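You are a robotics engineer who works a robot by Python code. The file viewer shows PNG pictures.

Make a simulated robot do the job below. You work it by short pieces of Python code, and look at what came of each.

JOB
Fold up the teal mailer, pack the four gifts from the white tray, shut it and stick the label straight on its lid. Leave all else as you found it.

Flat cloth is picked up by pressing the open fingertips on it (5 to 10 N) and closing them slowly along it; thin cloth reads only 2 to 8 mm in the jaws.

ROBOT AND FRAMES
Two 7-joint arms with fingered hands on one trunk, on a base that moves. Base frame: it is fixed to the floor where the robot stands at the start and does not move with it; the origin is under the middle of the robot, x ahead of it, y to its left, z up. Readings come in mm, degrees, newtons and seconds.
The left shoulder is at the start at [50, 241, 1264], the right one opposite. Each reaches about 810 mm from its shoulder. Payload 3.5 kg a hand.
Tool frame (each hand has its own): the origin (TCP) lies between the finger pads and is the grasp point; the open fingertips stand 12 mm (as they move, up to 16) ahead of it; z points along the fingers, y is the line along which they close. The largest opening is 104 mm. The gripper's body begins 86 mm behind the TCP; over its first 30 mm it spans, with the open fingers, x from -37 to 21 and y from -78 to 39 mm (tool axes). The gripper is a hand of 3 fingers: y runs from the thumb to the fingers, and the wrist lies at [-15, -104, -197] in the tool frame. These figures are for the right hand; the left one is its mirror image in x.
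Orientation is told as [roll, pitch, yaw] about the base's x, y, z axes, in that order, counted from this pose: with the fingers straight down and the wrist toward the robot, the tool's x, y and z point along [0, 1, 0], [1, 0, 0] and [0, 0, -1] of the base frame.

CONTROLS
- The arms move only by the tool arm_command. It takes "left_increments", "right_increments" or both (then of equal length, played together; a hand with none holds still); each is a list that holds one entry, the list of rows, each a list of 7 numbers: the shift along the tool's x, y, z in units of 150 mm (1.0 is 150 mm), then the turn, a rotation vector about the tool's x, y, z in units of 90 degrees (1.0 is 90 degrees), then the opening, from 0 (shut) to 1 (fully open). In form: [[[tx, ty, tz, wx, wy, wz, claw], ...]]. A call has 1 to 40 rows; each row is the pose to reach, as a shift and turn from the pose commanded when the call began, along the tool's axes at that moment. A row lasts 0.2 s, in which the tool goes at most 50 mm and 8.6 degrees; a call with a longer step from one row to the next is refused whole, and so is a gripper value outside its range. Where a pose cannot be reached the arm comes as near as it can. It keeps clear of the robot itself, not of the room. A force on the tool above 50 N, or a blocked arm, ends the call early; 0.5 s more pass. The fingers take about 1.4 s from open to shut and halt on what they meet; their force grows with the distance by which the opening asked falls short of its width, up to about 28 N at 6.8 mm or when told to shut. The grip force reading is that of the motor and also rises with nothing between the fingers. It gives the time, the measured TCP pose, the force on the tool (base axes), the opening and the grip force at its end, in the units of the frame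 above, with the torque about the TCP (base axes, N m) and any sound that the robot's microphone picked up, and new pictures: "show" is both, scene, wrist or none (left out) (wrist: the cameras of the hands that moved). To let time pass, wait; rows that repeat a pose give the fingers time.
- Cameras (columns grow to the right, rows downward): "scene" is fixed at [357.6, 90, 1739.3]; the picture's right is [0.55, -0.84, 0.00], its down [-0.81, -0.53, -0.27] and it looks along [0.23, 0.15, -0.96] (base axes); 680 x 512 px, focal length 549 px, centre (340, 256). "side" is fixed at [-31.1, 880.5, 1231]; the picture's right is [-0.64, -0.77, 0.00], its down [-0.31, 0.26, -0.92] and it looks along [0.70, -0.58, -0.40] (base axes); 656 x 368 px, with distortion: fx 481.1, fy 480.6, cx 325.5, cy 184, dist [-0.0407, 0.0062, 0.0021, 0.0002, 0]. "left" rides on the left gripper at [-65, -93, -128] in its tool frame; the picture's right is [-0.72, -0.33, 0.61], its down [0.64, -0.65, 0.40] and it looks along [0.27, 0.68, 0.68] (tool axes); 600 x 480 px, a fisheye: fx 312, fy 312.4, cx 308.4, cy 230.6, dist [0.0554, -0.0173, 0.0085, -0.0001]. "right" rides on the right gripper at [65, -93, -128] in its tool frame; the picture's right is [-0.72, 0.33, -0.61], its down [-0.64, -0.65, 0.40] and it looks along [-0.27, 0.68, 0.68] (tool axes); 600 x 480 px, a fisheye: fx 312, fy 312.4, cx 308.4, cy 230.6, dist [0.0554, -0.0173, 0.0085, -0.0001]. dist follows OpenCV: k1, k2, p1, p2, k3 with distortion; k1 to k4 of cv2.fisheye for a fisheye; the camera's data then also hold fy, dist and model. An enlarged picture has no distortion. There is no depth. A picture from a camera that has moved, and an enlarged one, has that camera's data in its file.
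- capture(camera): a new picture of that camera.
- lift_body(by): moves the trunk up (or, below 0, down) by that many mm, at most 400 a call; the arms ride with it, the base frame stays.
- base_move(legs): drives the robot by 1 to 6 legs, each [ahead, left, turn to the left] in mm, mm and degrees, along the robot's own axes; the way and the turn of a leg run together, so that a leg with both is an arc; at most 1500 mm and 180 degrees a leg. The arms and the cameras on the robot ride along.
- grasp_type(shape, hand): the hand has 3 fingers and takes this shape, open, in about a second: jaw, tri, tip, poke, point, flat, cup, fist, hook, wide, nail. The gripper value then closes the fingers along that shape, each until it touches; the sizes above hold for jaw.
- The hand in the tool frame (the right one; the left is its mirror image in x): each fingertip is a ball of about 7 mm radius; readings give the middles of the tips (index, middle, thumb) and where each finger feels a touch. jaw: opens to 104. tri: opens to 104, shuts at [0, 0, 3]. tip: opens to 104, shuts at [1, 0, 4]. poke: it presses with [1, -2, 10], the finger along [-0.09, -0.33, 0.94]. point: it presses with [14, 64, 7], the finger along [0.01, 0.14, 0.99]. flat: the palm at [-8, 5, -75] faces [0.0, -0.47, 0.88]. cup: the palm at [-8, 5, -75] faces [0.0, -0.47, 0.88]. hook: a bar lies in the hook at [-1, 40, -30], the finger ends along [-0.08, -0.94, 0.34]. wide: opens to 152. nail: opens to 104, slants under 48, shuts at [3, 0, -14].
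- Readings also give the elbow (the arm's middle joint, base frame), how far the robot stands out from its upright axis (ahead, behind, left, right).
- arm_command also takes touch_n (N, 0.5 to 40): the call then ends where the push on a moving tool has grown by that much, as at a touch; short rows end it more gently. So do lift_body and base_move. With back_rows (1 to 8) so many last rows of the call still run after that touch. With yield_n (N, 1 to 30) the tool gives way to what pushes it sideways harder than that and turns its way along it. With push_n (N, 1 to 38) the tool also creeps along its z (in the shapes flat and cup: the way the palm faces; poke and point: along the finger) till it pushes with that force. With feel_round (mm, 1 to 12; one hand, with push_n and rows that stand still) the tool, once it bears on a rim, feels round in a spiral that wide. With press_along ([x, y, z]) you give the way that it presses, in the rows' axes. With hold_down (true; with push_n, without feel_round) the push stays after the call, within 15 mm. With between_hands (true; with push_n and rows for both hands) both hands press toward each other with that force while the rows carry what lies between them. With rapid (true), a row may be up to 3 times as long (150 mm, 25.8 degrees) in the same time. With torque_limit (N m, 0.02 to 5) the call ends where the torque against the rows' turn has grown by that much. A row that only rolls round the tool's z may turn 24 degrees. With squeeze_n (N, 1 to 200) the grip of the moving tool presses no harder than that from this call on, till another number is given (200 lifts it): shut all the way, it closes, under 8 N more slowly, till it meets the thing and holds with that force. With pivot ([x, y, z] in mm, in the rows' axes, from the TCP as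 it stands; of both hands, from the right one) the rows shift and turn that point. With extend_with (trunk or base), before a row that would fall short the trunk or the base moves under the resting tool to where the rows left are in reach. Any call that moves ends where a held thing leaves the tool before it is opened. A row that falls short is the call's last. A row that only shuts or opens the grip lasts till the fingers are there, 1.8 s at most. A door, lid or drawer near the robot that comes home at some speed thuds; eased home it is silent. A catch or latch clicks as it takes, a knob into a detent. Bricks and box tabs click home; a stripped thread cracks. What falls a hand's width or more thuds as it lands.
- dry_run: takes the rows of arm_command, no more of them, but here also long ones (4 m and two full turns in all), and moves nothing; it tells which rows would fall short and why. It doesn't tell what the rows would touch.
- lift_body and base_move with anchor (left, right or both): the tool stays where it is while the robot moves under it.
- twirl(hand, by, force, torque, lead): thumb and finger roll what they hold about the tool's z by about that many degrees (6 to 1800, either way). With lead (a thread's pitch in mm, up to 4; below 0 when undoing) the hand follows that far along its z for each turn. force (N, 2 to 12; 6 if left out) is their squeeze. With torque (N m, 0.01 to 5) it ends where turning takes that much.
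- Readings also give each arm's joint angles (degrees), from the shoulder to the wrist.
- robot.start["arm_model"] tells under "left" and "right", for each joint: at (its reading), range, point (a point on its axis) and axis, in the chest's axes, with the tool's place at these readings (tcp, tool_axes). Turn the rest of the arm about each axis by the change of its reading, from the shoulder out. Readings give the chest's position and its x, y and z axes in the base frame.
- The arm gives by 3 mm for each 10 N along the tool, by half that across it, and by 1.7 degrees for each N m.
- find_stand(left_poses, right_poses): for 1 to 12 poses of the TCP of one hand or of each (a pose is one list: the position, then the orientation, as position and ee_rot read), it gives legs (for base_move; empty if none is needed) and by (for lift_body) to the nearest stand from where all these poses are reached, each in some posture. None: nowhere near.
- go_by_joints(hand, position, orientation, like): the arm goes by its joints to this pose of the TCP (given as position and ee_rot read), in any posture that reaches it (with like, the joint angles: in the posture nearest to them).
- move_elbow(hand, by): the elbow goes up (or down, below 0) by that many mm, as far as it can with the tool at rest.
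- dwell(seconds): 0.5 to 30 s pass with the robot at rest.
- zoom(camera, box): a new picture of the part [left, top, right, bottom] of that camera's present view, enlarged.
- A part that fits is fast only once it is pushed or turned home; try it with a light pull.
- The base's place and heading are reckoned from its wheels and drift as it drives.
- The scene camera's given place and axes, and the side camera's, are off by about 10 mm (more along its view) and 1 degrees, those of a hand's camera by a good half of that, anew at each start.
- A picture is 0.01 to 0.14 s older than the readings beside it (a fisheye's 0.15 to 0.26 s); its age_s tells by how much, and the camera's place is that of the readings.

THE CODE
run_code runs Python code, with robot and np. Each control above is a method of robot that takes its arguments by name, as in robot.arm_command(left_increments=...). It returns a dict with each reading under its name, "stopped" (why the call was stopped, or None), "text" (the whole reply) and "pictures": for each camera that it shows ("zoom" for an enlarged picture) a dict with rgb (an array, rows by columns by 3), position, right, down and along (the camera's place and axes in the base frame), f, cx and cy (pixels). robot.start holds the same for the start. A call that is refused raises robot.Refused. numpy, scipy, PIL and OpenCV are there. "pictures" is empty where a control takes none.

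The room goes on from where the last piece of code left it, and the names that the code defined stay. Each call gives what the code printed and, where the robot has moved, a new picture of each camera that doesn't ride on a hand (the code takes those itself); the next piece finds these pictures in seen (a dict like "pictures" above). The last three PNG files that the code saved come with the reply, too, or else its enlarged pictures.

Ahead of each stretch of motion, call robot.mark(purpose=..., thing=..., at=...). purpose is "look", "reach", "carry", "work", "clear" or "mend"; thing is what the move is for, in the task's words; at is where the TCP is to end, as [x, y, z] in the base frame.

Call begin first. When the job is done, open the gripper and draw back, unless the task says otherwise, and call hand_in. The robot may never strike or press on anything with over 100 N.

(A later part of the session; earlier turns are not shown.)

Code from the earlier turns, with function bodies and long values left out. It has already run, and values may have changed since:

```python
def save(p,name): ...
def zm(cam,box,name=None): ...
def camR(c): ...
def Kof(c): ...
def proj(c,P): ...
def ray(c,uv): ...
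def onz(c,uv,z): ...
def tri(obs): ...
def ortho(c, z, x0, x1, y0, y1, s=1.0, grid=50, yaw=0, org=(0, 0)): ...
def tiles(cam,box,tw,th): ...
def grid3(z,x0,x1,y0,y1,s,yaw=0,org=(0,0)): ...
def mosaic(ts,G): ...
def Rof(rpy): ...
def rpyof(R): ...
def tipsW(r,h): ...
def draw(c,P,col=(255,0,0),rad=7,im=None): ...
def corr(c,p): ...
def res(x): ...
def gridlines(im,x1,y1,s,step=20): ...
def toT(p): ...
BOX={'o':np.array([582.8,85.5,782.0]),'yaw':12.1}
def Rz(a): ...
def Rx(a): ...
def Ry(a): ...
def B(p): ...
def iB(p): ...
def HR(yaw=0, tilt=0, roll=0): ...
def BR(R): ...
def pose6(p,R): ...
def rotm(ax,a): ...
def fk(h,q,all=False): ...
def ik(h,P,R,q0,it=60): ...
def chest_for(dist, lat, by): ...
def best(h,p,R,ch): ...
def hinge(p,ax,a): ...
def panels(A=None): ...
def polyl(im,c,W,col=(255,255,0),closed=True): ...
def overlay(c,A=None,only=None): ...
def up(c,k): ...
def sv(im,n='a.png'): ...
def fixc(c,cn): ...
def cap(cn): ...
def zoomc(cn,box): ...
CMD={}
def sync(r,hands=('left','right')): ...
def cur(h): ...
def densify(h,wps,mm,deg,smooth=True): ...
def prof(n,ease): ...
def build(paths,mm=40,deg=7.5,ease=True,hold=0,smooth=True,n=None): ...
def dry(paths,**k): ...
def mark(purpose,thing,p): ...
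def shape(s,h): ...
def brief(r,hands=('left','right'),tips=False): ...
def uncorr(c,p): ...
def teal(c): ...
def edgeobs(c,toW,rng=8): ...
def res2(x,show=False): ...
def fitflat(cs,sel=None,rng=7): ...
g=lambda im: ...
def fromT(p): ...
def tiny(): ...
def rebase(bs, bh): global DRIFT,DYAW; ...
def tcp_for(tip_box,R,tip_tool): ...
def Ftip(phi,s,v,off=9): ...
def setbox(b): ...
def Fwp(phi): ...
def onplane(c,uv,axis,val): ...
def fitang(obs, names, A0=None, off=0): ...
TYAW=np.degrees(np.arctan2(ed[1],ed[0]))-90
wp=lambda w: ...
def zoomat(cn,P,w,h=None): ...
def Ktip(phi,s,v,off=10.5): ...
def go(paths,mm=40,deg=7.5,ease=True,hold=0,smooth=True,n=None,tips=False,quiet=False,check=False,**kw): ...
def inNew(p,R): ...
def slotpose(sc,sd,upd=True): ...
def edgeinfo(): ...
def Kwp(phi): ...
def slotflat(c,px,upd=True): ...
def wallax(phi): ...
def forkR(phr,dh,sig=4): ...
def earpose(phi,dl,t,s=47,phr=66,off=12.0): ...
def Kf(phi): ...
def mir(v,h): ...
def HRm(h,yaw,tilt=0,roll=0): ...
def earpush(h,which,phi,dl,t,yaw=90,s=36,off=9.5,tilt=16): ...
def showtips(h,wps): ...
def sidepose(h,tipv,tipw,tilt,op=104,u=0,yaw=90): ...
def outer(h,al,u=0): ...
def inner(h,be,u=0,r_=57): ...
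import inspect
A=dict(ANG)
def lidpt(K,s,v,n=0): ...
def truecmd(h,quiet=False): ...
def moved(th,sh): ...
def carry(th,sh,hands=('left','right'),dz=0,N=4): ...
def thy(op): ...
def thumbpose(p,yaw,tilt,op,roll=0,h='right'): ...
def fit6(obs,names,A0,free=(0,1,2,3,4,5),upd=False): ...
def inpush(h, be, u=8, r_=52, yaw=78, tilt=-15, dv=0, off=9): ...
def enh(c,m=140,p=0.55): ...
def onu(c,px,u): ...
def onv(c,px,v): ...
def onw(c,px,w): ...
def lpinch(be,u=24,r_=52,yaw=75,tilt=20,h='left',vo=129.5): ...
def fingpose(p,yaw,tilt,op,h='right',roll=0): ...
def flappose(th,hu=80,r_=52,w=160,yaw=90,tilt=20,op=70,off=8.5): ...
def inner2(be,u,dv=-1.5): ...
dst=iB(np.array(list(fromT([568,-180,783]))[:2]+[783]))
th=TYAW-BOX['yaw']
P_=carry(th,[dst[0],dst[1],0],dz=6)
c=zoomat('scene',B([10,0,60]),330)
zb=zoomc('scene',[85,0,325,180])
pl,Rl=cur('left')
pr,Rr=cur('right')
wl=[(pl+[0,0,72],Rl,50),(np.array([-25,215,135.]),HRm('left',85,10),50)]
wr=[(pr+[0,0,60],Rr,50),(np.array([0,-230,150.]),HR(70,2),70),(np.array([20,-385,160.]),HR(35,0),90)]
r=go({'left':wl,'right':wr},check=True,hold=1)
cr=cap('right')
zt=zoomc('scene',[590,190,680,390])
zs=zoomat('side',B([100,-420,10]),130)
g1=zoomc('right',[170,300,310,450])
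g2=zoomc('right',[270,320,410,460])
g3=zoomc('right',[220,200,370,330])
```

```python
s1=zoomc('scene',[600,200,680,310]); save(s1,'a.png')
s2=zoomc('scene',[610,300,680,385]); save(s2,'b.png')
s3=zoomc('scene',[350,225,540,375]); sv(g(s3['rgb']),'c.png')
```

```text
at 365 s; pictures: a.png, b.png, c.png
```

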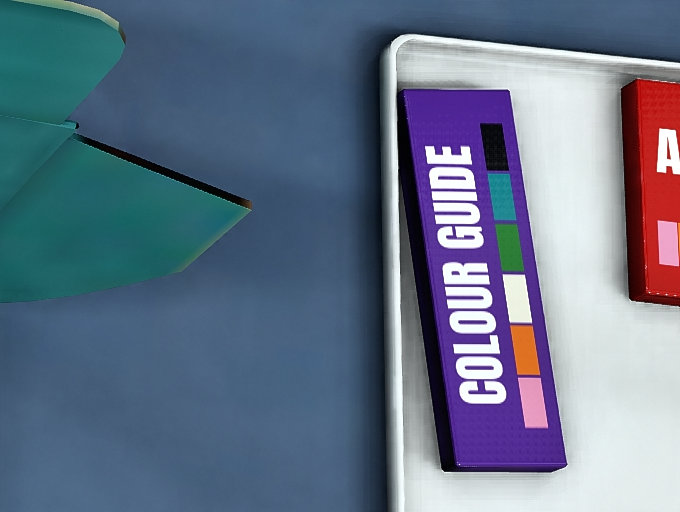

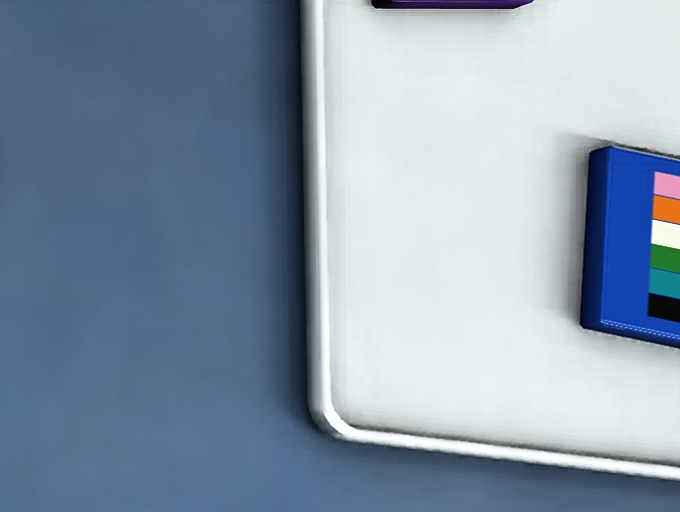

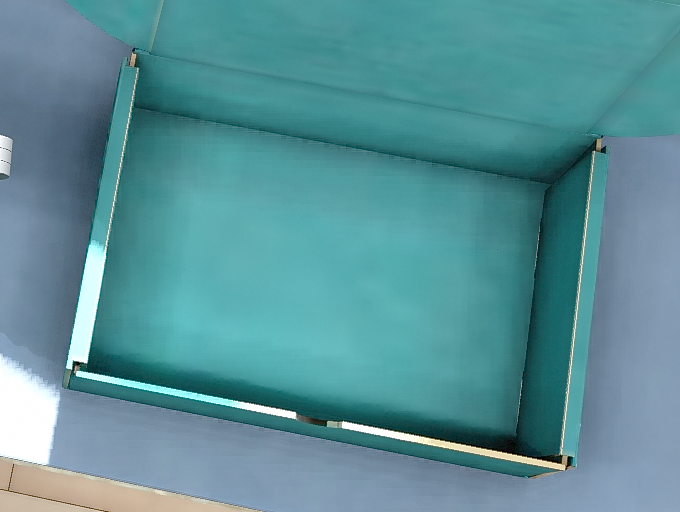

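```python
obs=[(s3,(75,370),'F',(-151.5,115.5)),(s3,(566,467),'F',(-151.5,-115.5)),(s3,(134,50),'K',(151.5,115.5)),(s3,(601,137),'K',(151.5,-115.5)),(s3,(138,68),'IL',(73.5,201,-3)),(s3,(593,152),'IR',(73.5,-201,-3)),(s3,(87,362),'IL',(-73.5,201,-3)),(s3,(562,455),'IR',(-73.5,-201,-3))]
y,F_=fit6(obs,['K','F'],dict(A,AR=85,IR=95,AL=85,IL=95),free=(0,1,5),upd=True); A.update(F_); edgeinfo()
def T2(*o):
    p,e=tri(list(o)); return iB(p).round(1),round(float(np.max(e)),1)
print('purple top near-left',T2((s1,(456,466)),(g3,(96,268))),'near-right',T2((s1,(566,464)),(g3,(172,400))),'bottom near-left',T2((s1,(443,470)),(g3,(78,284))))
print('red top near-left',T2((s1,(645,294)),(g3,(396,406))),'bottom',T2((s1,(630,299)),(g3,(375,416))))
print('blue top near-left',T2((s2,(601,323)),(g1,(187,154))),'far-left',T2((s2,(611,147)),(g1,(341,87))),'bottom',T2((s2,(582,326)),(g1,(172,162))))
print('tray rim',T2((s2,(325,422)),(cr,(121,283))))
```

```text
d [2.5 1.7 0.  0.  0.  0.6] {'K': 85.8, 'F': 89.3} res max 2.3 rms 0.7
{'o': array([596.7,  34.4, 783. ]), 'yaw': np.float64(21.835773985927542)} rel table 0.6 edge u at v=273,0,-273 [-115.7, -118.7, -121.8]
purple top near-left (array([  75.6, -327.7,   11.1]), 0.4) near-right (array([  84.2, -368.5,    9.2]), 1.2) bottom near-left (array([  76.1, -328.2,   -0.2]), 0.8)
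red top near-left (array([ 157.1, -395.2,   10.6]), 0.3) bottom (array([ 158. , -395.6,   -0.6]), 0.7)
blue top near-left (array([  -6.6, -390.8,   11. ]), 0.8) far-left (array([  44.5, -392.3,    9.4]), 1.2) bottom (array([  -6.8, -391.1,    0.5]), 1.3)
tray rim (array([ -48.2, -319.3,    4.5]), 0.9)
at 365 s; pictures: none, as the robot has not moved
```

```python
W=10.3
def quad(name,pts):
    Q=np.array([onw(c,p,W) for c,p in pts]); print(name,Q[:,:2].round(1).tolist(),'sides',[round(float(np.linalg.norm(Q[i]-Q[i-1])),1) for i in range(1,len(Q))],'dirs',[round(float(np.degrees(np.arctan2(*(Q[i]-Q[i-1])[[1,0]]))),1) for i in range(1,len(Q))]); return Q
Qp=quad('purple',[(s1,(456,466)),(s1,(566,464)),(s1,(510,90)),(s1,(409,89)),(s1,(456,466))])
quad('purple hand',[(g3,(96,268)),(g3,(172,400)),(g3,(455,208))])
Qb=quad('blue',[(g1,(187,154)),(g1,(301,513)),(g1,(451,393)),(g1,(341,87)),(g1,(187,154))])
Qy=quad('yellow',[(g2,(170,238)),(g2,(101,305)),(g2,(168,461)),(g2,(449,144))])
Qr=quad('red',[(s1,(680,300)),(s1,(645,294)),(s1,(638,80))]); quad('red hand',[(g3,(428,475)),(g3,(396,406)),(g3,(524,328))])
print('rim',[onw(c,p,5).round() for c,p in ((s2,(325,422)),(s1,(397,42)),(g2,(506,165)),(g2,(200,600)),(g3,(0,232)))])
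print('bottoms',onw(g2,(146,460),-0.5),onw(g2,(82,308),-0.5),onw(g1,(283,512),-0.5))
```

```text
purple [[76.3, -328.3], [85.0, -368.7], [231.1, -341.4], [224.1, -302.6], [76.3, -328.3]] sides [41.3, 148.7, 39.4, 149.9] dirs [-77.9, 10.6, 100.4, -170.1]
purple hand [[75.7, -327.4], [82.1, -368.1], [223.6, -341.2]] sides [41.2, 144.0] dirs [-81.1, 10.8]
blue [[-7.1, -390.6], [-9.8, -484.3], [40.1, -485.3], [42.7, -391.8], [-7.1, -390.6]] sides [93.7, 49.9, 93.5, 49.8] dirs [-91.6, -1.1, 88.4, 178.6]
yellow [[85.7, -478.3], [55.3, -480.9], [56.8, -525.1], [226.6, -518.1]] sides [30.5, 44.2, 170.0] dirs [-175.3, -88.1, 2.4]
red [[157.7, -408.8], [157.5, -395.7], [244.8, -390.2]] sides [13.2, 87.5] dirs [90.6, 3.6]
red hand [[157.3, -418.0], [157.0, -395.1], [229.5, -389.8]] sides [22.9, 72.8] dirs [91.0, 4.2]
rim [array([ -47., -319.,    5.]), array([ 245., -299.,    5.]), array([ 261., -544.,    5.]), array([  53., -560.,    5.]), array([  56., -310.,    5.])]
bottoms [  56.7 -525.7   -0.5] [  55.4 -481.7   -0.5] [ -10.3 -484.9   -0.5]
at 365 s; pictures: none, as the robot has not moved
```

```python
GB=np.array([16.5,-438,0.]); Rg=HR(-1.5,0)
mark('reach','blue gift FLIP',GB+[0,0,12])
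r=go({'right':[(GB+[0,12,110],HR(10,0),76),(GB+[0,0,55],Rg,72)]},check=True,hold=1,tips=True)
cr=cap('right'); im=cr['rgb'].copy()
for Q in (Qb[:4],Qp[:4]): polyl(im,cr,[B(p) for p in Q])
sv(im,'a.png')
g4=zoomat('right',B([200,-430,10]),130,130); save(g4,'b.png'); tiny()
```

```text
t 367.3 stopped: None
  right box [  17.  -436.2   52.9] rpy [ 0.1  0.2 -1.7] F [-0.5 -1.1  0.3] M [19. -7. 20.] w 72.4 g 0.1 q [ 41.  69. -49.  83.  65. -39.  14.] elb [-355. -457.  327.]
    tips [  60.6 -431.1   49.3] [  60.  -448.7   48.8] [ -25.8 -434.4   49.6]
  extra {'stops so far': '1, the hardest at 50 N'}
at 367 s; pictures: scene, side, a.png, b.png, t.png
```

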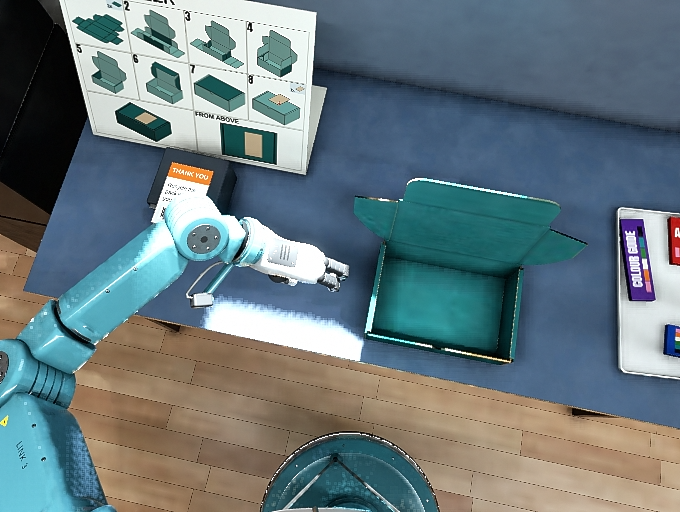

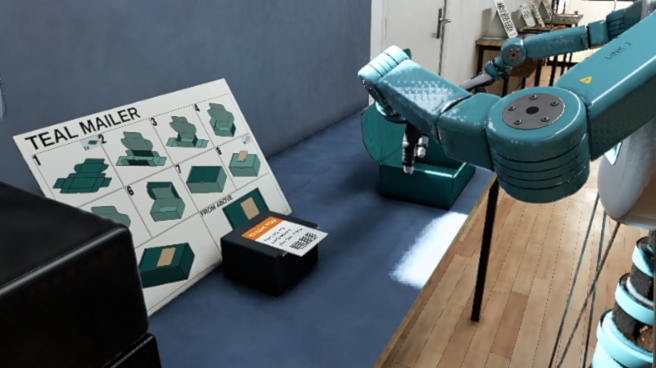

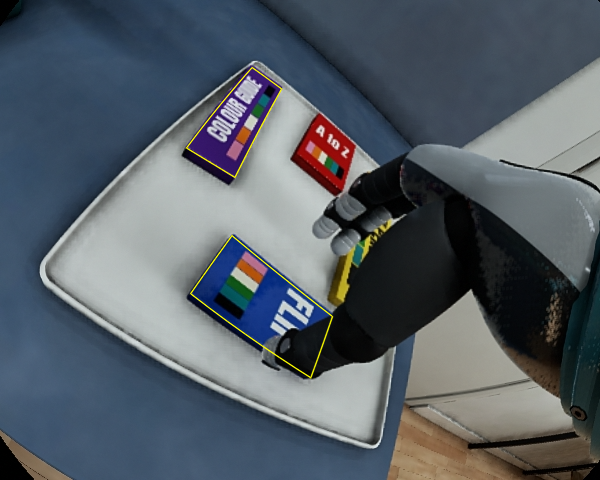

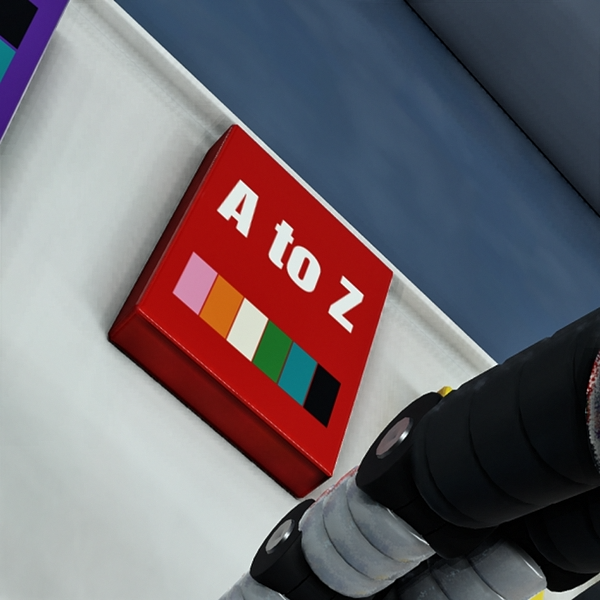

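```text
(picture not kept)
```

```python
for W in (10.3,12.5):
    Qr=quad('red',[(g4,(137,308)),(g4,(333,474)),(g4,(394,273)),(g4,(235,124)),(g4,(137,308))])
print(onw(g4,(109,337),-0.5),T2((s1,(645,294)),(g4,(137,308))),T2((s1,(638,80)),(g4,(235,124))))
W=10.3
def pick(G,Rg,op,sq=12,wd=14.5):
    r=go({'right':[(G+[0,0,wd],Rg,op)]},mm=25,quiet=True)
    r=go({'right':[(None,None,None)]},n=3,ease=False,push_n=3,tips=True)
    r=go({'right':[(None,None,0)]},n=1,ease=False,hold=1,push_n=2,squeeze_n=sq,tips=True)
    CMD['right']=truecmd('right'); return r
r=pick(GB+[0,-1,0],Rg,66)
cr=cap('right'); save(cr,'a.png')
```

```text
red [[160.0, -396.5], [164.5, -454.7], [253.7, -448.9], [249.3, -390.6], [160.0, -396.5]] sides [58.4, 89.3, 58.5, 89.5] dirs [-85.5, 3.7, 94.3, -176.2]
red [[156.9, -396.2], [161.4, -453.6], [249.4, -447.9], [245.0, -390.3], [156.9, -396.2]] sides [57.6, 88.2, 57.8, 88.3] dirs [-85.5, 3.7, 94.3, -176.2]
[ 160.1 -396.6   -0.5] (array([ 157.3, -395.7,   11.7]), 0.7) (array([ 244.1, -389.7,   12.6]), 0.7)
t 369.2 stopped: None
  right box [  18.  -438.2   12.6] rpy [ 0.1  0.1 -1.6] F [-0.3  0.3  1.1] M [ 13. -48. -40.] w 66.9 g 0.0 q [ 40.  65. -52.  77.  65. -34.  12.] elb [-350. -449.  309.]
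    tips [  58.2 -432.7    7.8] [  57.7 -450.     8.4] [ -22.7 -436.6   10.2]
  extra {'left_mean force': [0.03, 0.14, 0.05], 'right_mean force': [0.25, -0.25, 0.35], 'right_touch': [[10.4, 42.5, 12.4], [-8.7, 41.0, 12.2], None], 'stops so far': '1, the hardest at 50 N'}
t 370.3 stopped: None
  right box [  18.  -438.    12.8] rpy [ 0.1 -0.2 -1.6] F [0.8 1.4 3.1] M [   2. -130.  -20.] w 51.2 g 0.1 q [ 40.  65. -52.  78.  64. -34.  12.] elb [-350. -449.  309.]
    tips [  49.7 -432.9    9.2] [  48.8 -450.     8.2] [ -17.1 -436.7    9.1]
  extra {'left_mean force': [0.08, -0.06, -0.05], 'right_mean force': [0.78, 0.21, 2.4], 'right_touch': [[10.2, 34.4, 12.7], [-9.1, 25.5, 5.5], [0.0, -27.4, 3.1]], 'stops so far': '1, the hardest at 50 N'}
right 7 res 0.4 true cmd [  17.3 -437.8   12.4] [-0.  -0.  -1.6]
at 370 s; pictures: scene, side, a.png
```

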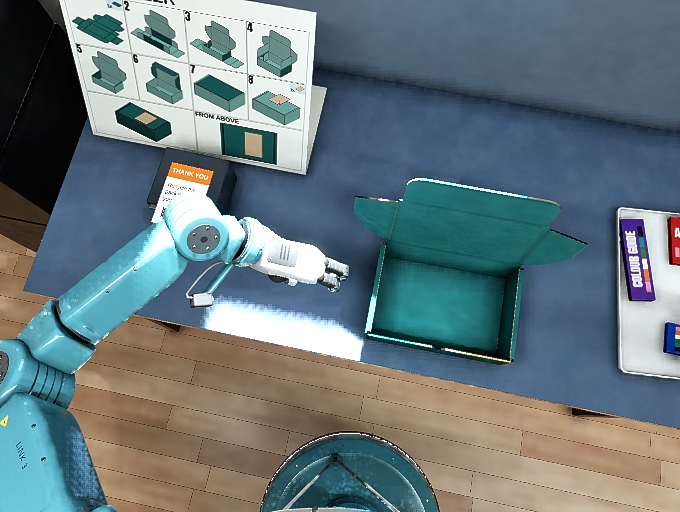

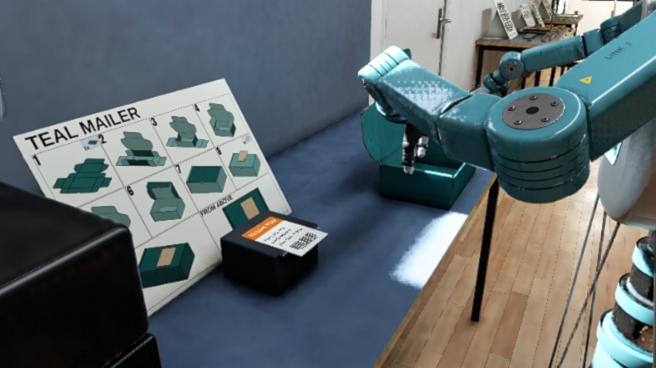

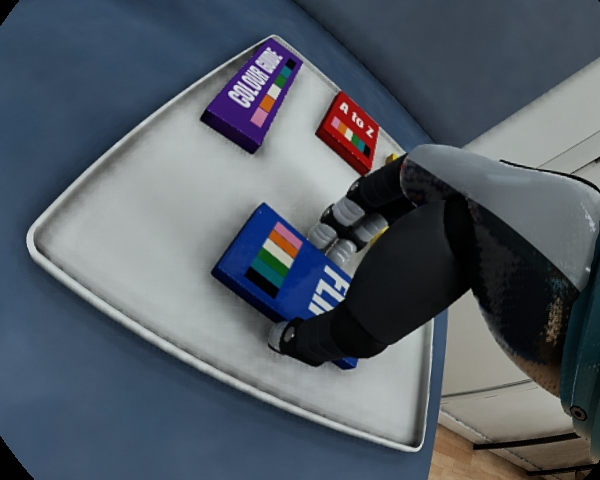

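```python
r=go({'right':[(None,None,0)]},n=3,ease=False,tips=True)
if r['right_grasp_force']>5 and r['right_grip_width']>40:
    pr,Rr=cur('right'); PB=np.array([2,46,13.5])
    mark('carry','blue gift FLIP',PB)
    r=go({'right':[(pr+[0,0,22],Rr),(pr+[-3,70,95],HR(0,0))]},mm=30,check=True,tips=True)
    cr=cap('right'); save(cr,'a.png')
```

```text
t 371.4 stopped: None
  right box [  17.8 -438.2   12.7] rpy [ 0.1 -0.1 -1.7] F [1.4 0.3 3. ] M [  4. -45. -20.] w 46.2 g 11.7 q [ 40.  65. -52.  78.  65. -34.  12.] elb [-350. -449.  309.]
    tips [  47.  -432.4    8.8] [  47.6 -449.9    8.9] [ -15.1 -437.5   10.3]
  extra {'left_mean force': [-0.11, -0.38, 0.23], 'right_mean force': [0.9, 0.24, 2.97], 'right_touch': [[7.7, 25.9, 6.0], [-10.9, 23.4, 4.2], [0.5, -27.7, 4.2]], 'stops so far': '1, the hardest at 50 N'}
t 373.0 stopped: None
  right box [  12.5 -367.4  106.4] rpy [-0.2  0.1 -0.2] F [-0.6 -1.2 -0.9] M [ 0.  0. 20.] w 45.4 g 12.3 q [ 44.  71. -48. 101.  56. -50.  30.] elb [-357. -462.  342.]
    tips [  41.2 -361.3  102.2] [  41.8 -378.6  102.4] [ -20.5 -367.6  104.2]
  extra {'right_touch': [[6.0, 24.3, 4.1], [-11.4, 24.3, 3.3], [0.3, -28.7, 2.4]], 'stops so far': '1, the hardest at 50 N'}
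at 373 s; pictures: scene, side, a.png
```

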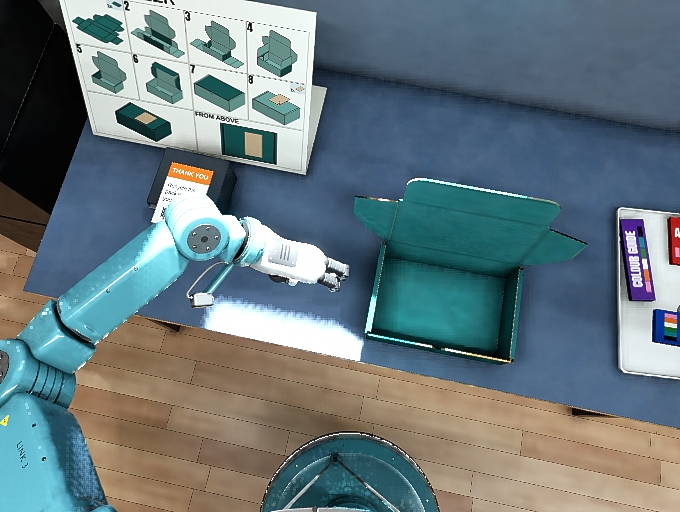

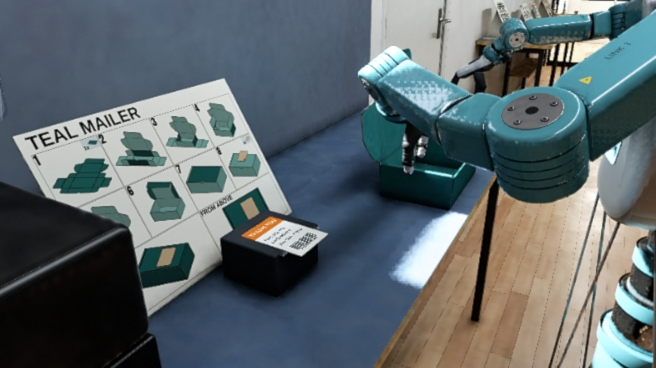

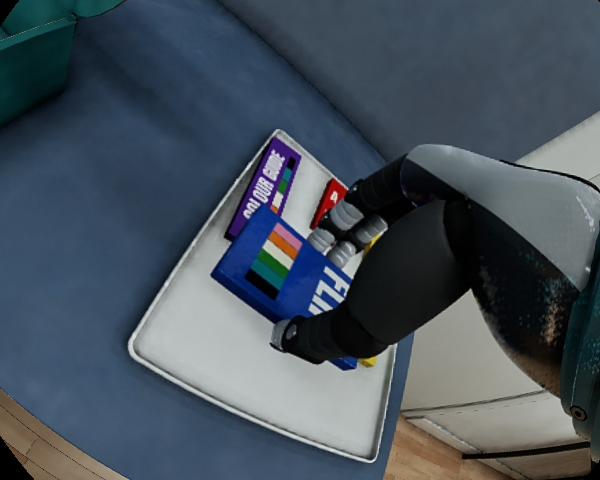

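```python
def place(P,Rp,op,via,wtop=108,name=''):
    mark('carry',name,P)
    r=go({'right':via+[(np.array([P[0],P[1]-12,wtop-6]),Rp),(P+[0,0,30],Rp),(P+[0,0,3],Rp)]},check=True,tips=True)
    r=go({'right':[(None,None,None)]},n=3,ease=False,push_n=2.5,tips=True)
    CMD['right']=truecmd('right',True); return r
r=place(np.array([4,46,13.]),HR(0,0),62,[(np.array([4,-150,112.]),HR(0,0))],name='blue gift FLIP')
cr=cap('right'); sv(g(cr['rgb']),'a.png')
```

```text
t 376.2 stopped: None
  right box [ 2.7 48.6 16.8] rpy [-0.1  0.1 -0.1] F [-0.2 -0.6  0.2] M [-30. -20.  30.] w 45.3 g 12.0 q [ 49.  10. -72.  91.   9. -82.  69.] elb [-226. -216.  210.]
    tips [31.4 54.7 12.6] [32.  37.4 12.8] [-30.9  49.8  14.2]
  extra {'right_touch': [[5.6, 24.4, 4.0], [-10.6, 24.1, 4.1], [1.0, -28.7, 2.1]], 'stops so far': '1, the hardest at 50 N'}
t 377.2 stopped: None
  right box [ 3.3 49.4 13.9] rpy [-0.1  0.1 -0.1] F [-0.3  0.6 -0.7] M [-4. -9. 20.] w 45.3 g 12.1 q [ 49.  10. -72.  90.   8. -81.  69.] elb [-226. -217.  207.]
    tips [32.  55.5  9.7] [32.5 38.2  9.9] [-30.3  50.5  11.3]
  extra {'left_mean force': [0.3, 0.28, -0.35], 'right_mean force': [-0.06, 0.39, -0.4], 'right_touch': [[6.6, 24.4, 4.4], [-11.3, 24.1, 3.4], [1.3, -28.4, 4.1]], 'stops so far': '1, the hardest at 50 N'}
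at 377 s; pictures: scene, side, a.png
```

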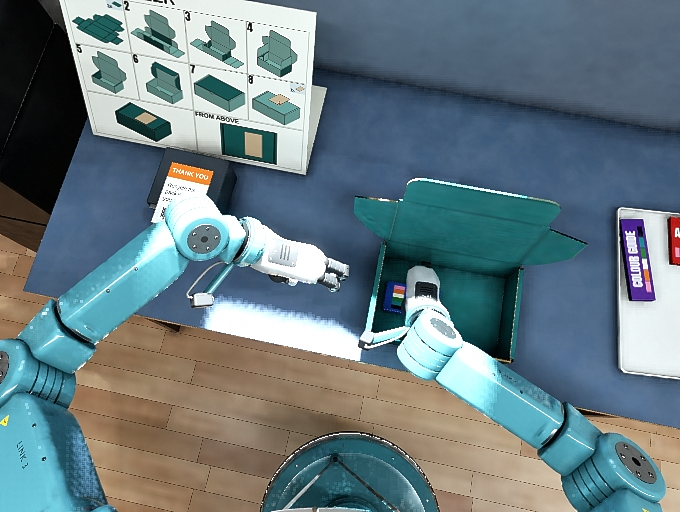

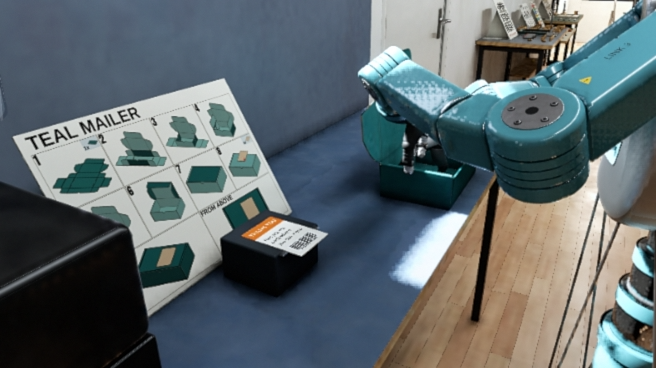

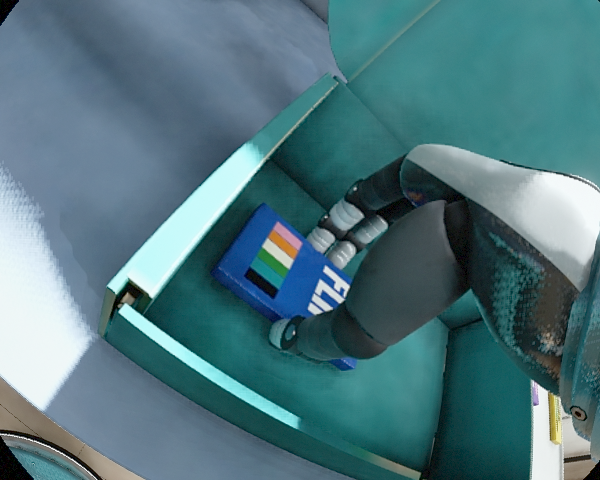

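```python
pr,Rr=cur('right'); print(pr)
r=go({'right':[(pr+[0,-3,-1.3],Rr)]},n=1,ease=False,hold=1,quiet=True); pr,Rr=cur('right')
mark('clear','blue gift FLIP',[0,-200,135])
r=go({'right':[(None,None,62)]},n=1,ease=False,hold=1,quiet=True)
r=go({'right':[(pr+[0,0,50],Rr,64),(pr+[0,-35,105],HR(6,0),68),(np.array([-2,-200,135.]),HR(55,0),74)]},check=True)
GR=np.array([203.2,-422,0.]); GY=np.array([141,-499.8,0.]); GP=np.array([153.5,-335,0.])
def P6(p,R): return [float(x) for x in B(p)]+[float(x) for x in rpyof(BR(R))]
poses=[P6(GR+[0,0,12],HR(93.7)),P6(GR+[0,0,60],HR(93.7)),P6(GY+[0,0,12],HR(92.4)),P6(GY+[0,0,60],HR(92.4)),P6(GP+[0,0,12],HR(100.5)),P6([4,-50,13],HR(0)),P6([4,0,110],HR(0)),P6([4,0,24],HR(0))]
print(robot.find_stand(right_poses=poses)['text'])
c=zoomat('scene',B([0,0,30]),200); sv(g(c['rgb']),'a.png'); tiny()
```

```text
[ 2.8 48.2 13.1]
t 381.9 stopped: None
  right box [  -0.4 -198.7  134.1] rpy [-0.2  0.1 54.8] F [ 0.3 -0.2 -0.7] M [ 15. -17. -10.] w 73.1 g 0.1 q [ 56.  57. -54. 102.  84. -60. -23.] elb [-291. -427.  320.]
  extra {'stops so far': '1, the hardest at 50 N'}
legs: [[75.0, -225.0, 0.0], [0.0, 0.0, 15.0]]
by: -300.0
at 382 s; pictures: scene, side, a.png, t.png
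```

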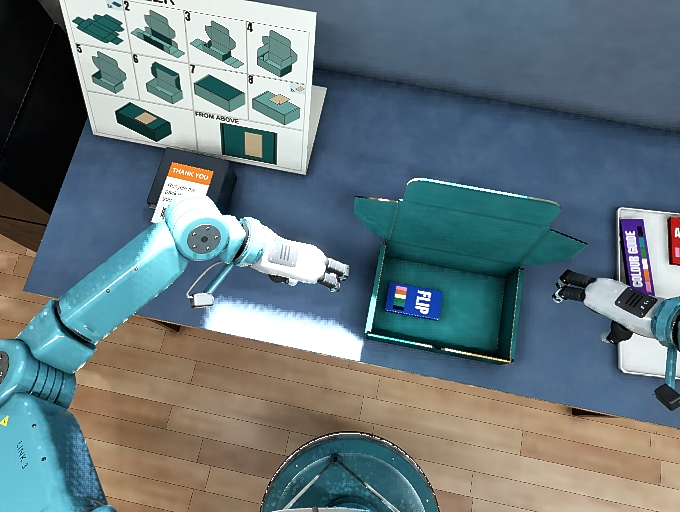

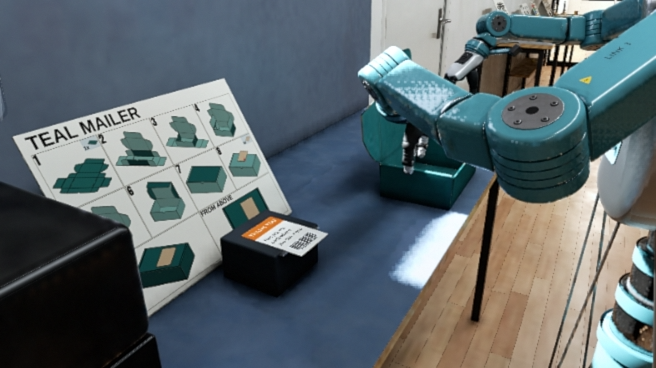

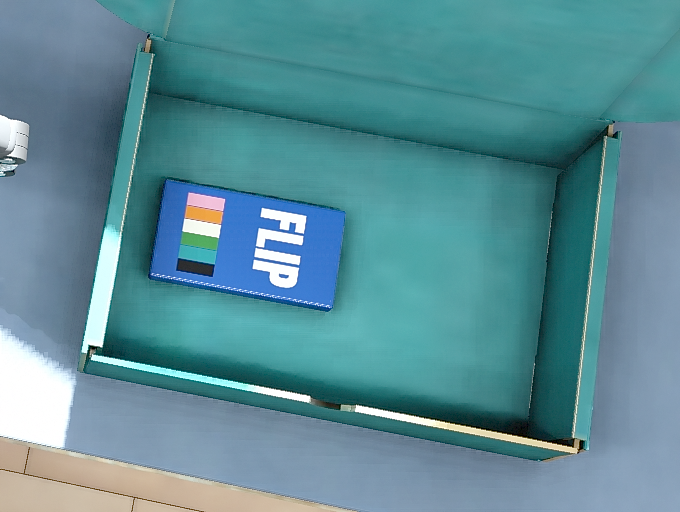

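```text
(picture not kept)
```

```python
mark('reach','red gift A to Z',GR+[0,0,60])
r=go({'right':[(np.array([-5,-275,130.]),HR(68,0),76)]},quiet=True)
r=robot.base_move(legs=[[69,-244,17]],anchor='left'); brief(r); print(r['robot x, y, heading'],r['stands out'],r['chest position'])
CMD['right']=truecmd('right'); CMD['left']=truecmd('left')
dry({'right':[(GR+[0,0,70],HR(93.7),76),(GR+[0,0,12],HR(93.7),76)]})
cr=cap('right'); im=cr['rgb'].copy()
for Q in (Qr[:4],Qp[:4],Qy): polyl(im,cr,[B(p) for p in Q])
sv(im,'a.png')
```

```text
t 388.8 stopped: None
  left box [-28.3 219.9 134.6] rpy [  0.1 -10.  -85.2] F [ 0.1 -0.1  0.3] M [-4. -9. 30.] w 48.4 g 0.0 q [ 53.  53. -44.  82. 111. -87. -83.] elb [-303.  347.  308.]
  right box [ 166.7 -342.6  131.8] rpy [ 0.1  0.  85.4] F [-0.1 -0.1  0.1] M [-20. -24.  10.] w 75.6 g 0.1 q [ 56.  60. -49.  88. 100. -69. -55.] elb [ -69. -587.  328.]
  extra {'stops so far': '1, the hardest at 50 N'}
[292.6, -264.6, 37.0] [540.0, 240.0, 543.0, 560.0] [328.2, -240.1, 1211.5]
right 8 res 0.3 true cmd [ 166.8 -342.6  132.1] [ 0.1  0.  85.4]
left 10 res 0.4 true cmd [-28.1 221.  133.9] [  0.1 -10.  -85.4]
6 rows: every row is in reach
right fingertips at the last pose, as now bent (base frame): [[918.0, -244.0, 791.0], [933.0, -236.0, 791.0], [962.0, -323.0, 792.0]]
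at 389 s; pictures: scene, side, a.png
```

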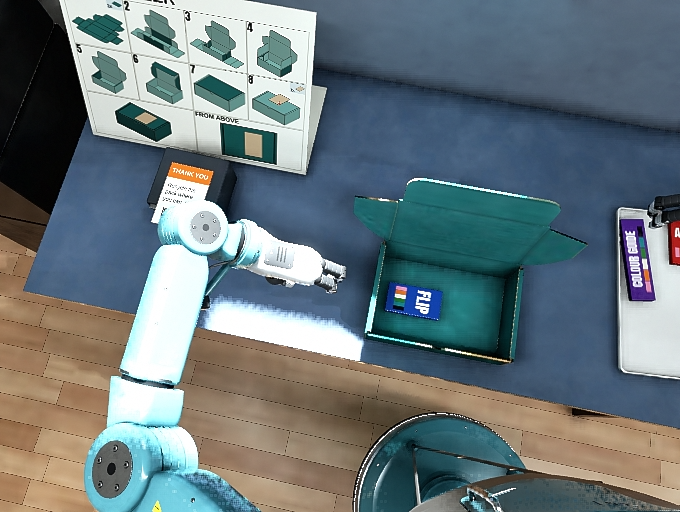

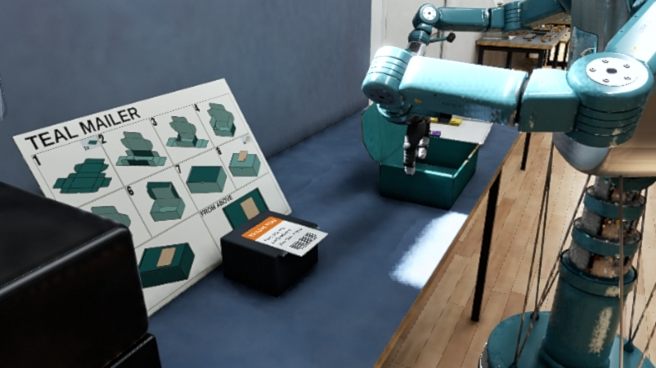

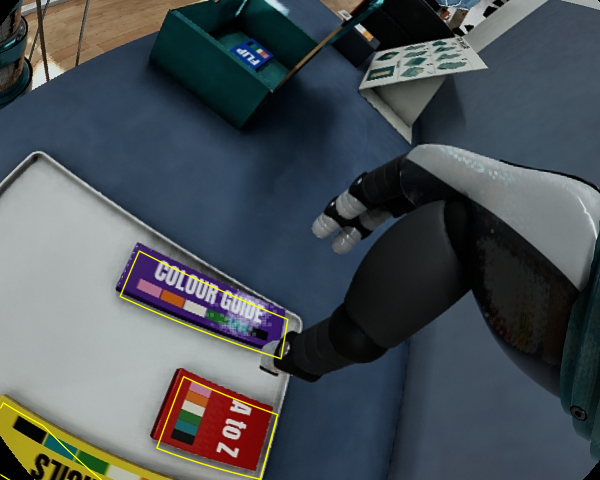

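```python
g1=zoomc('right',[130,350,300,480]); save(g1,'a.png')
g2=zoomc('right',[100,225,300,375]); save(g2,'b.png')
g3=zoomc('right',[140,0,340,140]); sv(overlay(dict(g3,rgb=g(g3['rgb'])),A,only=['SR','F','K']),'c.png')
```

```text
at 389 s; pictures: a.png, b.png, c.png
```

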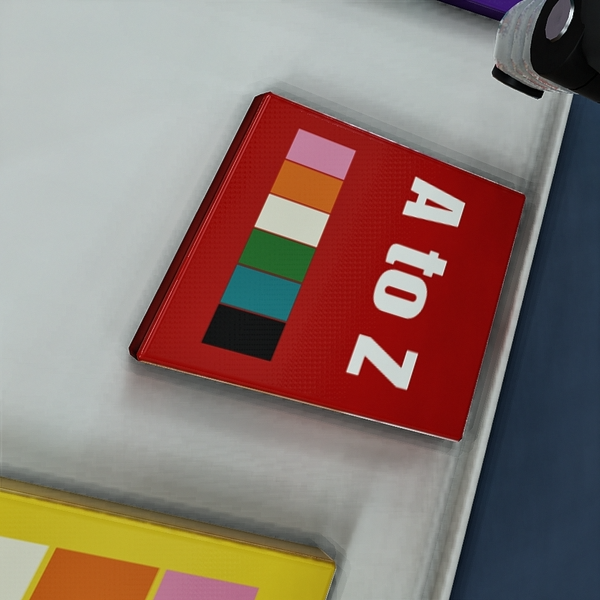

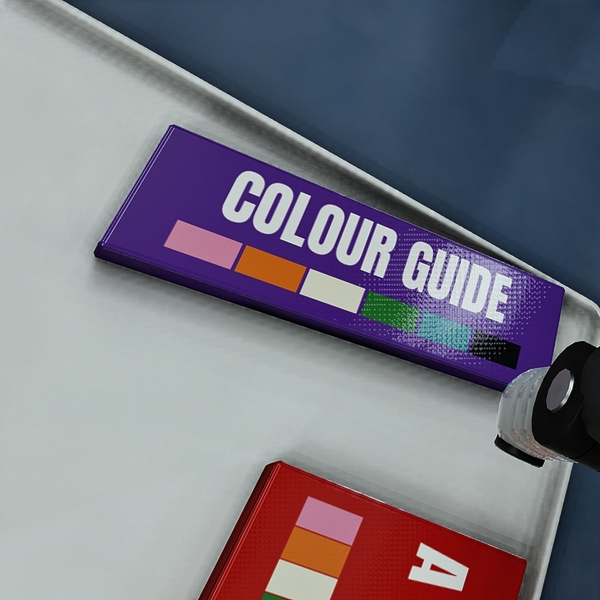

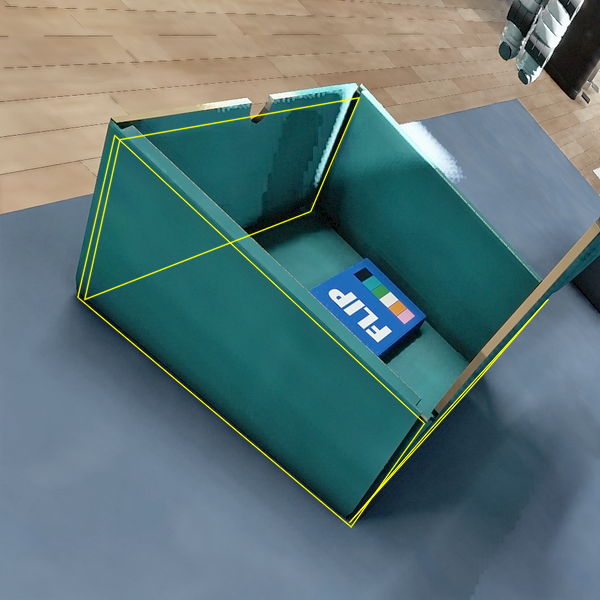

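```python
W=12.0; Qr2=quad('red',[(g1,(270,94)),(g1,(141,360)),(g1,(461,439)),(g1,(525,196)),(g1,(270,94))])
W=10.3; Qp2=quad('purple',[(g2,(565,289)),(g2,(176,126)),(g2,(102,245)),(g2,(497,381))])
Qy2=quad('yellow',[(g1,(0,491)),(g1,(335,563))])
print('old red',Qr[:4,:2].round(1).tolist(),'old purple',Qp[[3,0,1],:2].round(1).tolist())
d=np.vstack([Qr2[:4]-Qr[:4],Qp2[:3]-Qp[[3,0,1]]]); print(d.round(1))
obs=[(g3,(110,119),'F',(-151.5,-115.5)),(g3,(357,86),'F',(-151.5,115.5)),(g3,(76,292),'SR',(-78,-120,-3)),(g3,(349,520),'SR',(78,-120,-3)),(g3,(425,418),'SR',(78,-194))]
fit6(obs,[],A,free=(0,1,5)); fit6(obs,[],A,free=(0,1,2,5))
```

```text
red [[152.9, -391.5], [156.9, -448.4], [242.7, -442.3], [238.9, -385.8], [152.9, -391.5]] sides [57.1, 86.0, 56.6, 86.2] dirs [-85.9, 4.1, 93.9, -176.2]
purple [[218.9, -295.5], [72.2, -322.7], [79.1, -363.4], [206.3, -340.3]] sides [149.1, 41.2, 129.3] dirs [-169.5, -80.3, 10.3]
yellow [[144.9, -472.8], [221.1, -469.5]] sides [76.2] dirs [2.5]
old red [[156.9, -396.2], [161.4, -453.6], [249.4, -447.9], [245.0, -390.3]] old purple [[224.1, -302.6], [76.3, -328.3], [85.0, -368.7]]
[[-4.   4.7 -0.5]
 [-4.5  5.2 -0.5]
 [-6.7  5.6 -0.5]
 [-6.2  4.5 -0.5]
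 [-5.2  7.1 -0. ]
 [-4.1  5.6  0. ]
 [-5.8  5.4  0. ]]
d [-3.7  5.   0.   0.   0.   0.2] {} res max 2.4 rms 1.11
d [-2.   0.   3.5  0.   0.   0.1] {} res max 1.6 rms 0.78
at 389 s; pictures: none, as the robot has not moved
```

```python
o=B([-4.3,5.2,0]); rebase([BOX['o'][0],BOX['o'][1],BOX['yaw']],[o[0],o[1],BOX['yaw']])
def pick(G,Rg,op,sq=12,wd=14.5,name='',via=[]):
    mark('reach',name,G+[0,0,12.5])
    r=go({'right':via+[(G+[0,0,50],Rg,op),(G+[0,0,wd],Rg,op)]},check=True,hold=1,tips=True)
    err=(G-iB(r['right_position']))*[1,1,0]
    r=go({'right':[(cur('right')[0]+err*0.8,None,None)]},n=1,hold=2,ease=False,push_n=3,tips=True)
    CMD['right']=truecmd('right',True)
    r=go({'right':[(None,None,0)]},n=1,ease=False,hold=3,squeeze_n=sq,tips=True)
    return r
GR=np.array([202.2,-422.2,0.])
r=pick(GR,HR(94),69,name='red gift A to Z')
cr=cap('right'); save(cr,'a.png')
```

```text
t 390.3 stopped: None
  right box [ 203.3 -420.7   13.6] rpy [ 0.2  0.  93.8] F [ 0.9 -0.1 -1.1] M [-24. -33.  10.] w 69.4 g 0.1 q [ 54.  47. -48.  48. 102. -76. -94.] elb [ -41. -540.  286.]
    tips [ 194.5 -379.9    9.3] [ 211.9 -379.2    9.3] [ 206.  -463.8   10.2]
  extra {'stops so far': '1, the hardest at 50 N'}
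t 391.4 stopped: None
  right box [ 201.8 -423.1   12.1] rpy [ 0.2 -0.2 94. ] F [-0.1 -0.8  4. ] M [ 52.  22. -40.] w 69.3 g 0.0 q [ 54.  46. -48.  47. 102. -77. -95.] elb [ -42. -541.  288.]
    tips [ 192.8 -382.3    8. ] [ 209.5 -381.1    8.5] [ 204.7 -466.2    8.5]
  extra {'left_mean force': [-0.22, -0.08, -0.07], 'right_mean force': [-0.55, 0.02, 3.02], 'right_touch': [None, [-10.7, 41.0, 11.9], [4.0, -48.0, 10.8]], 'stops so far': '1, the hardest at 50 N'}
t 392.9 stopped: None
  right box [ 201.9 -423.1   12.4] rpy [ 0.2 -0.1 94. ] F [-0.  -0.1  5.2] M [ 56.  32. -40.] w 52.6 g 12.5 q [ 54.  46. -48.  47. 102. -77. -95.] elb [ -42. -541.  288.]
    tips [ 193.8 -392.5    8.3] [ 211.1 -389.2    8.6] [ 205.3 -459.5    9.6]
  extra {'left_mean force': [-0.12, 0.15, 0.07], 'right_mean force': [-0.29, 0.29, 4.47], 'right_touch': [[8.0, 30.2, 7.0], [-11.1, 28.0, 4.0], [1.1, -30.6, 3.4]], 'stops so far': '1, the hardest at 50 N'}
at 393 s; pictures: scene, side, a.png
```

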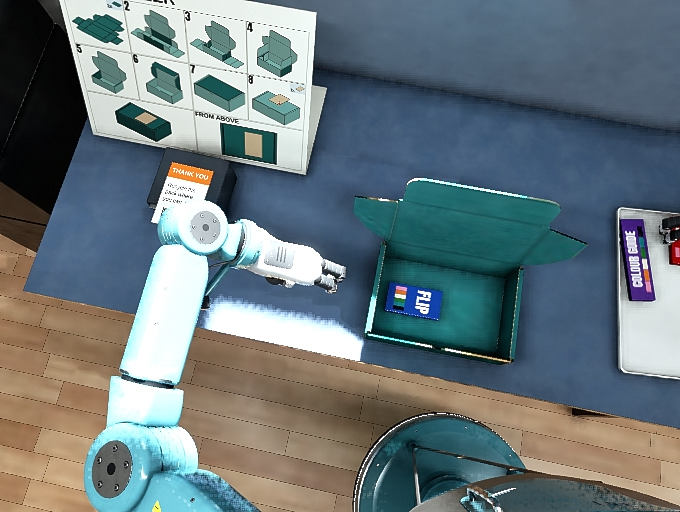

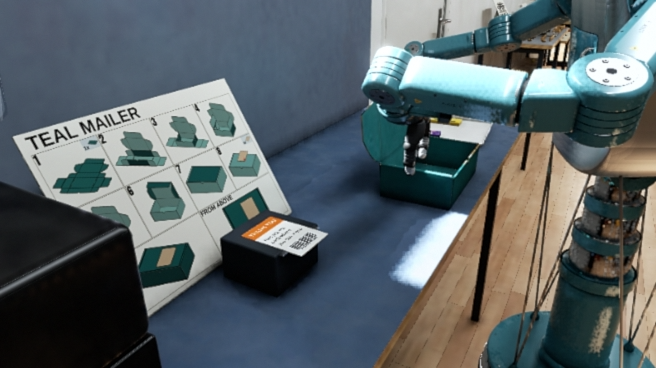

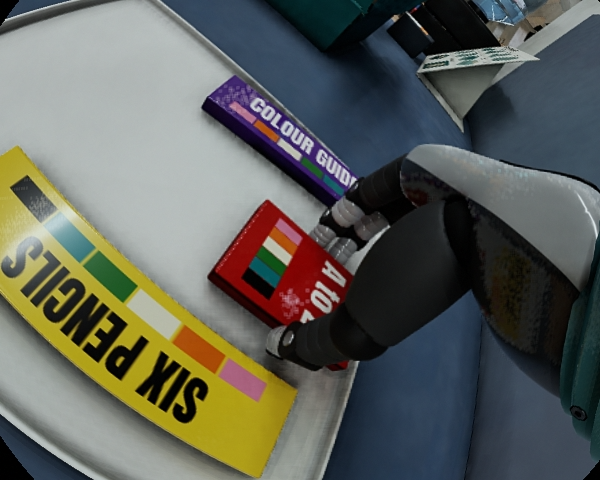

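```python
W=10.3; Qy=quad('yellow',[(cr,(18,146)),(cr,(297,389)),(cr,(258,478))])
def place(P,Rp,via,wtop=108,name=''):
    mark('carry',name,P)
    r=go({'right':via+[(np.array([P[0],P[1]-10,wtop-6]),Rp),(P+[0,0,32],Rp),(P+[0,0,4],Rp)]},check=True,hold=1,tips=True)
    err=(P+[0,0,0.8]-iB(r['right_position']))
    r=go({'right':[(cur('right')[0]+err,None,None)]},n=1,hold=2,ease=False,push_n=2.5,tips=True)
    CMD['right']=truecmd('right',True); return r
pr,Rr=cur('right')
r=place(np.array([4,-50,12.8]),HR(0,0),[(pr+[-1,0,30],Rr),(np.array([130,-380,90.]),HR(75)),(np.array([35,-280,112.]),HR(38)),(np.array([4,-160,114.]),HR(8))],name='red gift A to Z')
cr=cap('right'); sv(g(cr['rgb']),'a.png')
```

```text
yellow [[55.2, -480.7], [224.6, -473.4], [226.7, -518.5]] sides [169.6, 45.2] dirs [2.5, -87.4]
t 397.1 stopped: None
  right box [  5.4 -50.6  16.4] rpy [ 0.1 -0.   0.2] F [0.1 0.6 0.7] M [ 37. -15.  20.] w 51.4 g 12.2 q [  49.    7.  -83.   99.    6. -102.   95.] elb [ -63. -345.  204.]
    tips [ 36.1 -44.9  12.3] [ 37.  -61.1  12.7] [-31.2 -51.6  13.7]
  extra {'right_touch': [[6.0, 27.1, 3.7], [-10.8, 27.0, 4.8], [-0.6, -31.2, 2.7]], 'stops so far': '1, the hardest at 50 N'}
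t 397.9 stopped: None
  right box [  5.  -50.7  16.6] rpy [ 0.3 -0.2  0.1] F [ 1.  -0.5  2.6] M [ 65. -26. -20.] w 51.4 g 12.1 q [  49.    7.  -83.  100.    6. -102.   95.] elb [ -64. -343.  201.]
    tips [ 35.8 -45.   12.6] [ 36.6 -61.2  13. ] [-31.6 -51.6  13.8]
  extra {'left_mean force': [-0.12, 0.18, -0.23], 'right_mean force': [0.9, -0.19, 3.93], 'right_touch': [[5.5, 26.6, 3.7], [-11.1, 26.5, 4.5], [-0.1, -31.8, 3.2]], 'stops so far': '1, the hardest at 50 N'}
at 398 s; pictures: scene, side, a.png
```

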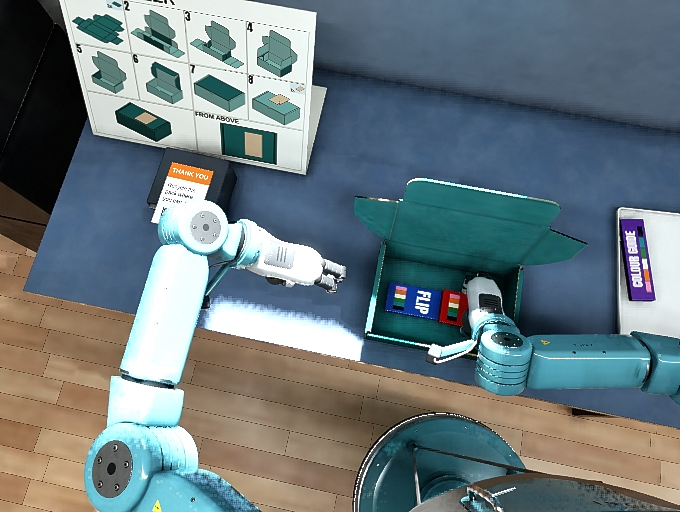

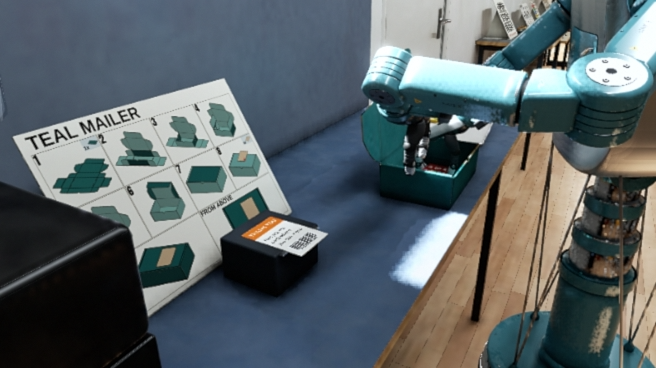

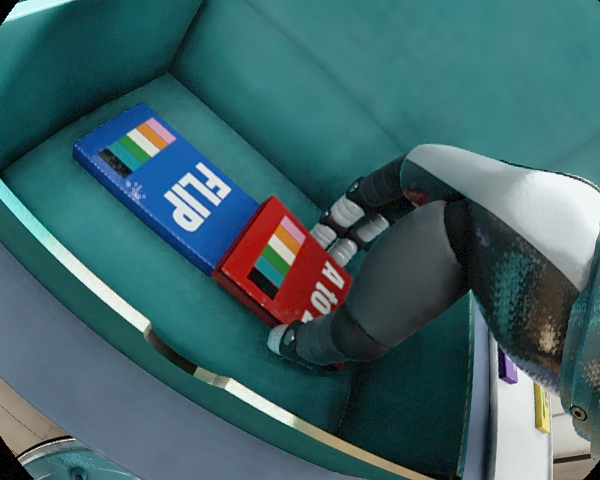

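```python
z=zoomc('right',[170,160,330,320]); sv(g(z['rgb']),'a.png')
c=zoomat('scene',B([0,-10,10]),113); sv(g(c['rgb']),'b.png')
cd=zoomat('side',B([0,-50,20]),60); sv(enh(cd,200),'c.png')
```

```text
at 398 s; pictures: a.png, b.png, c.png
```

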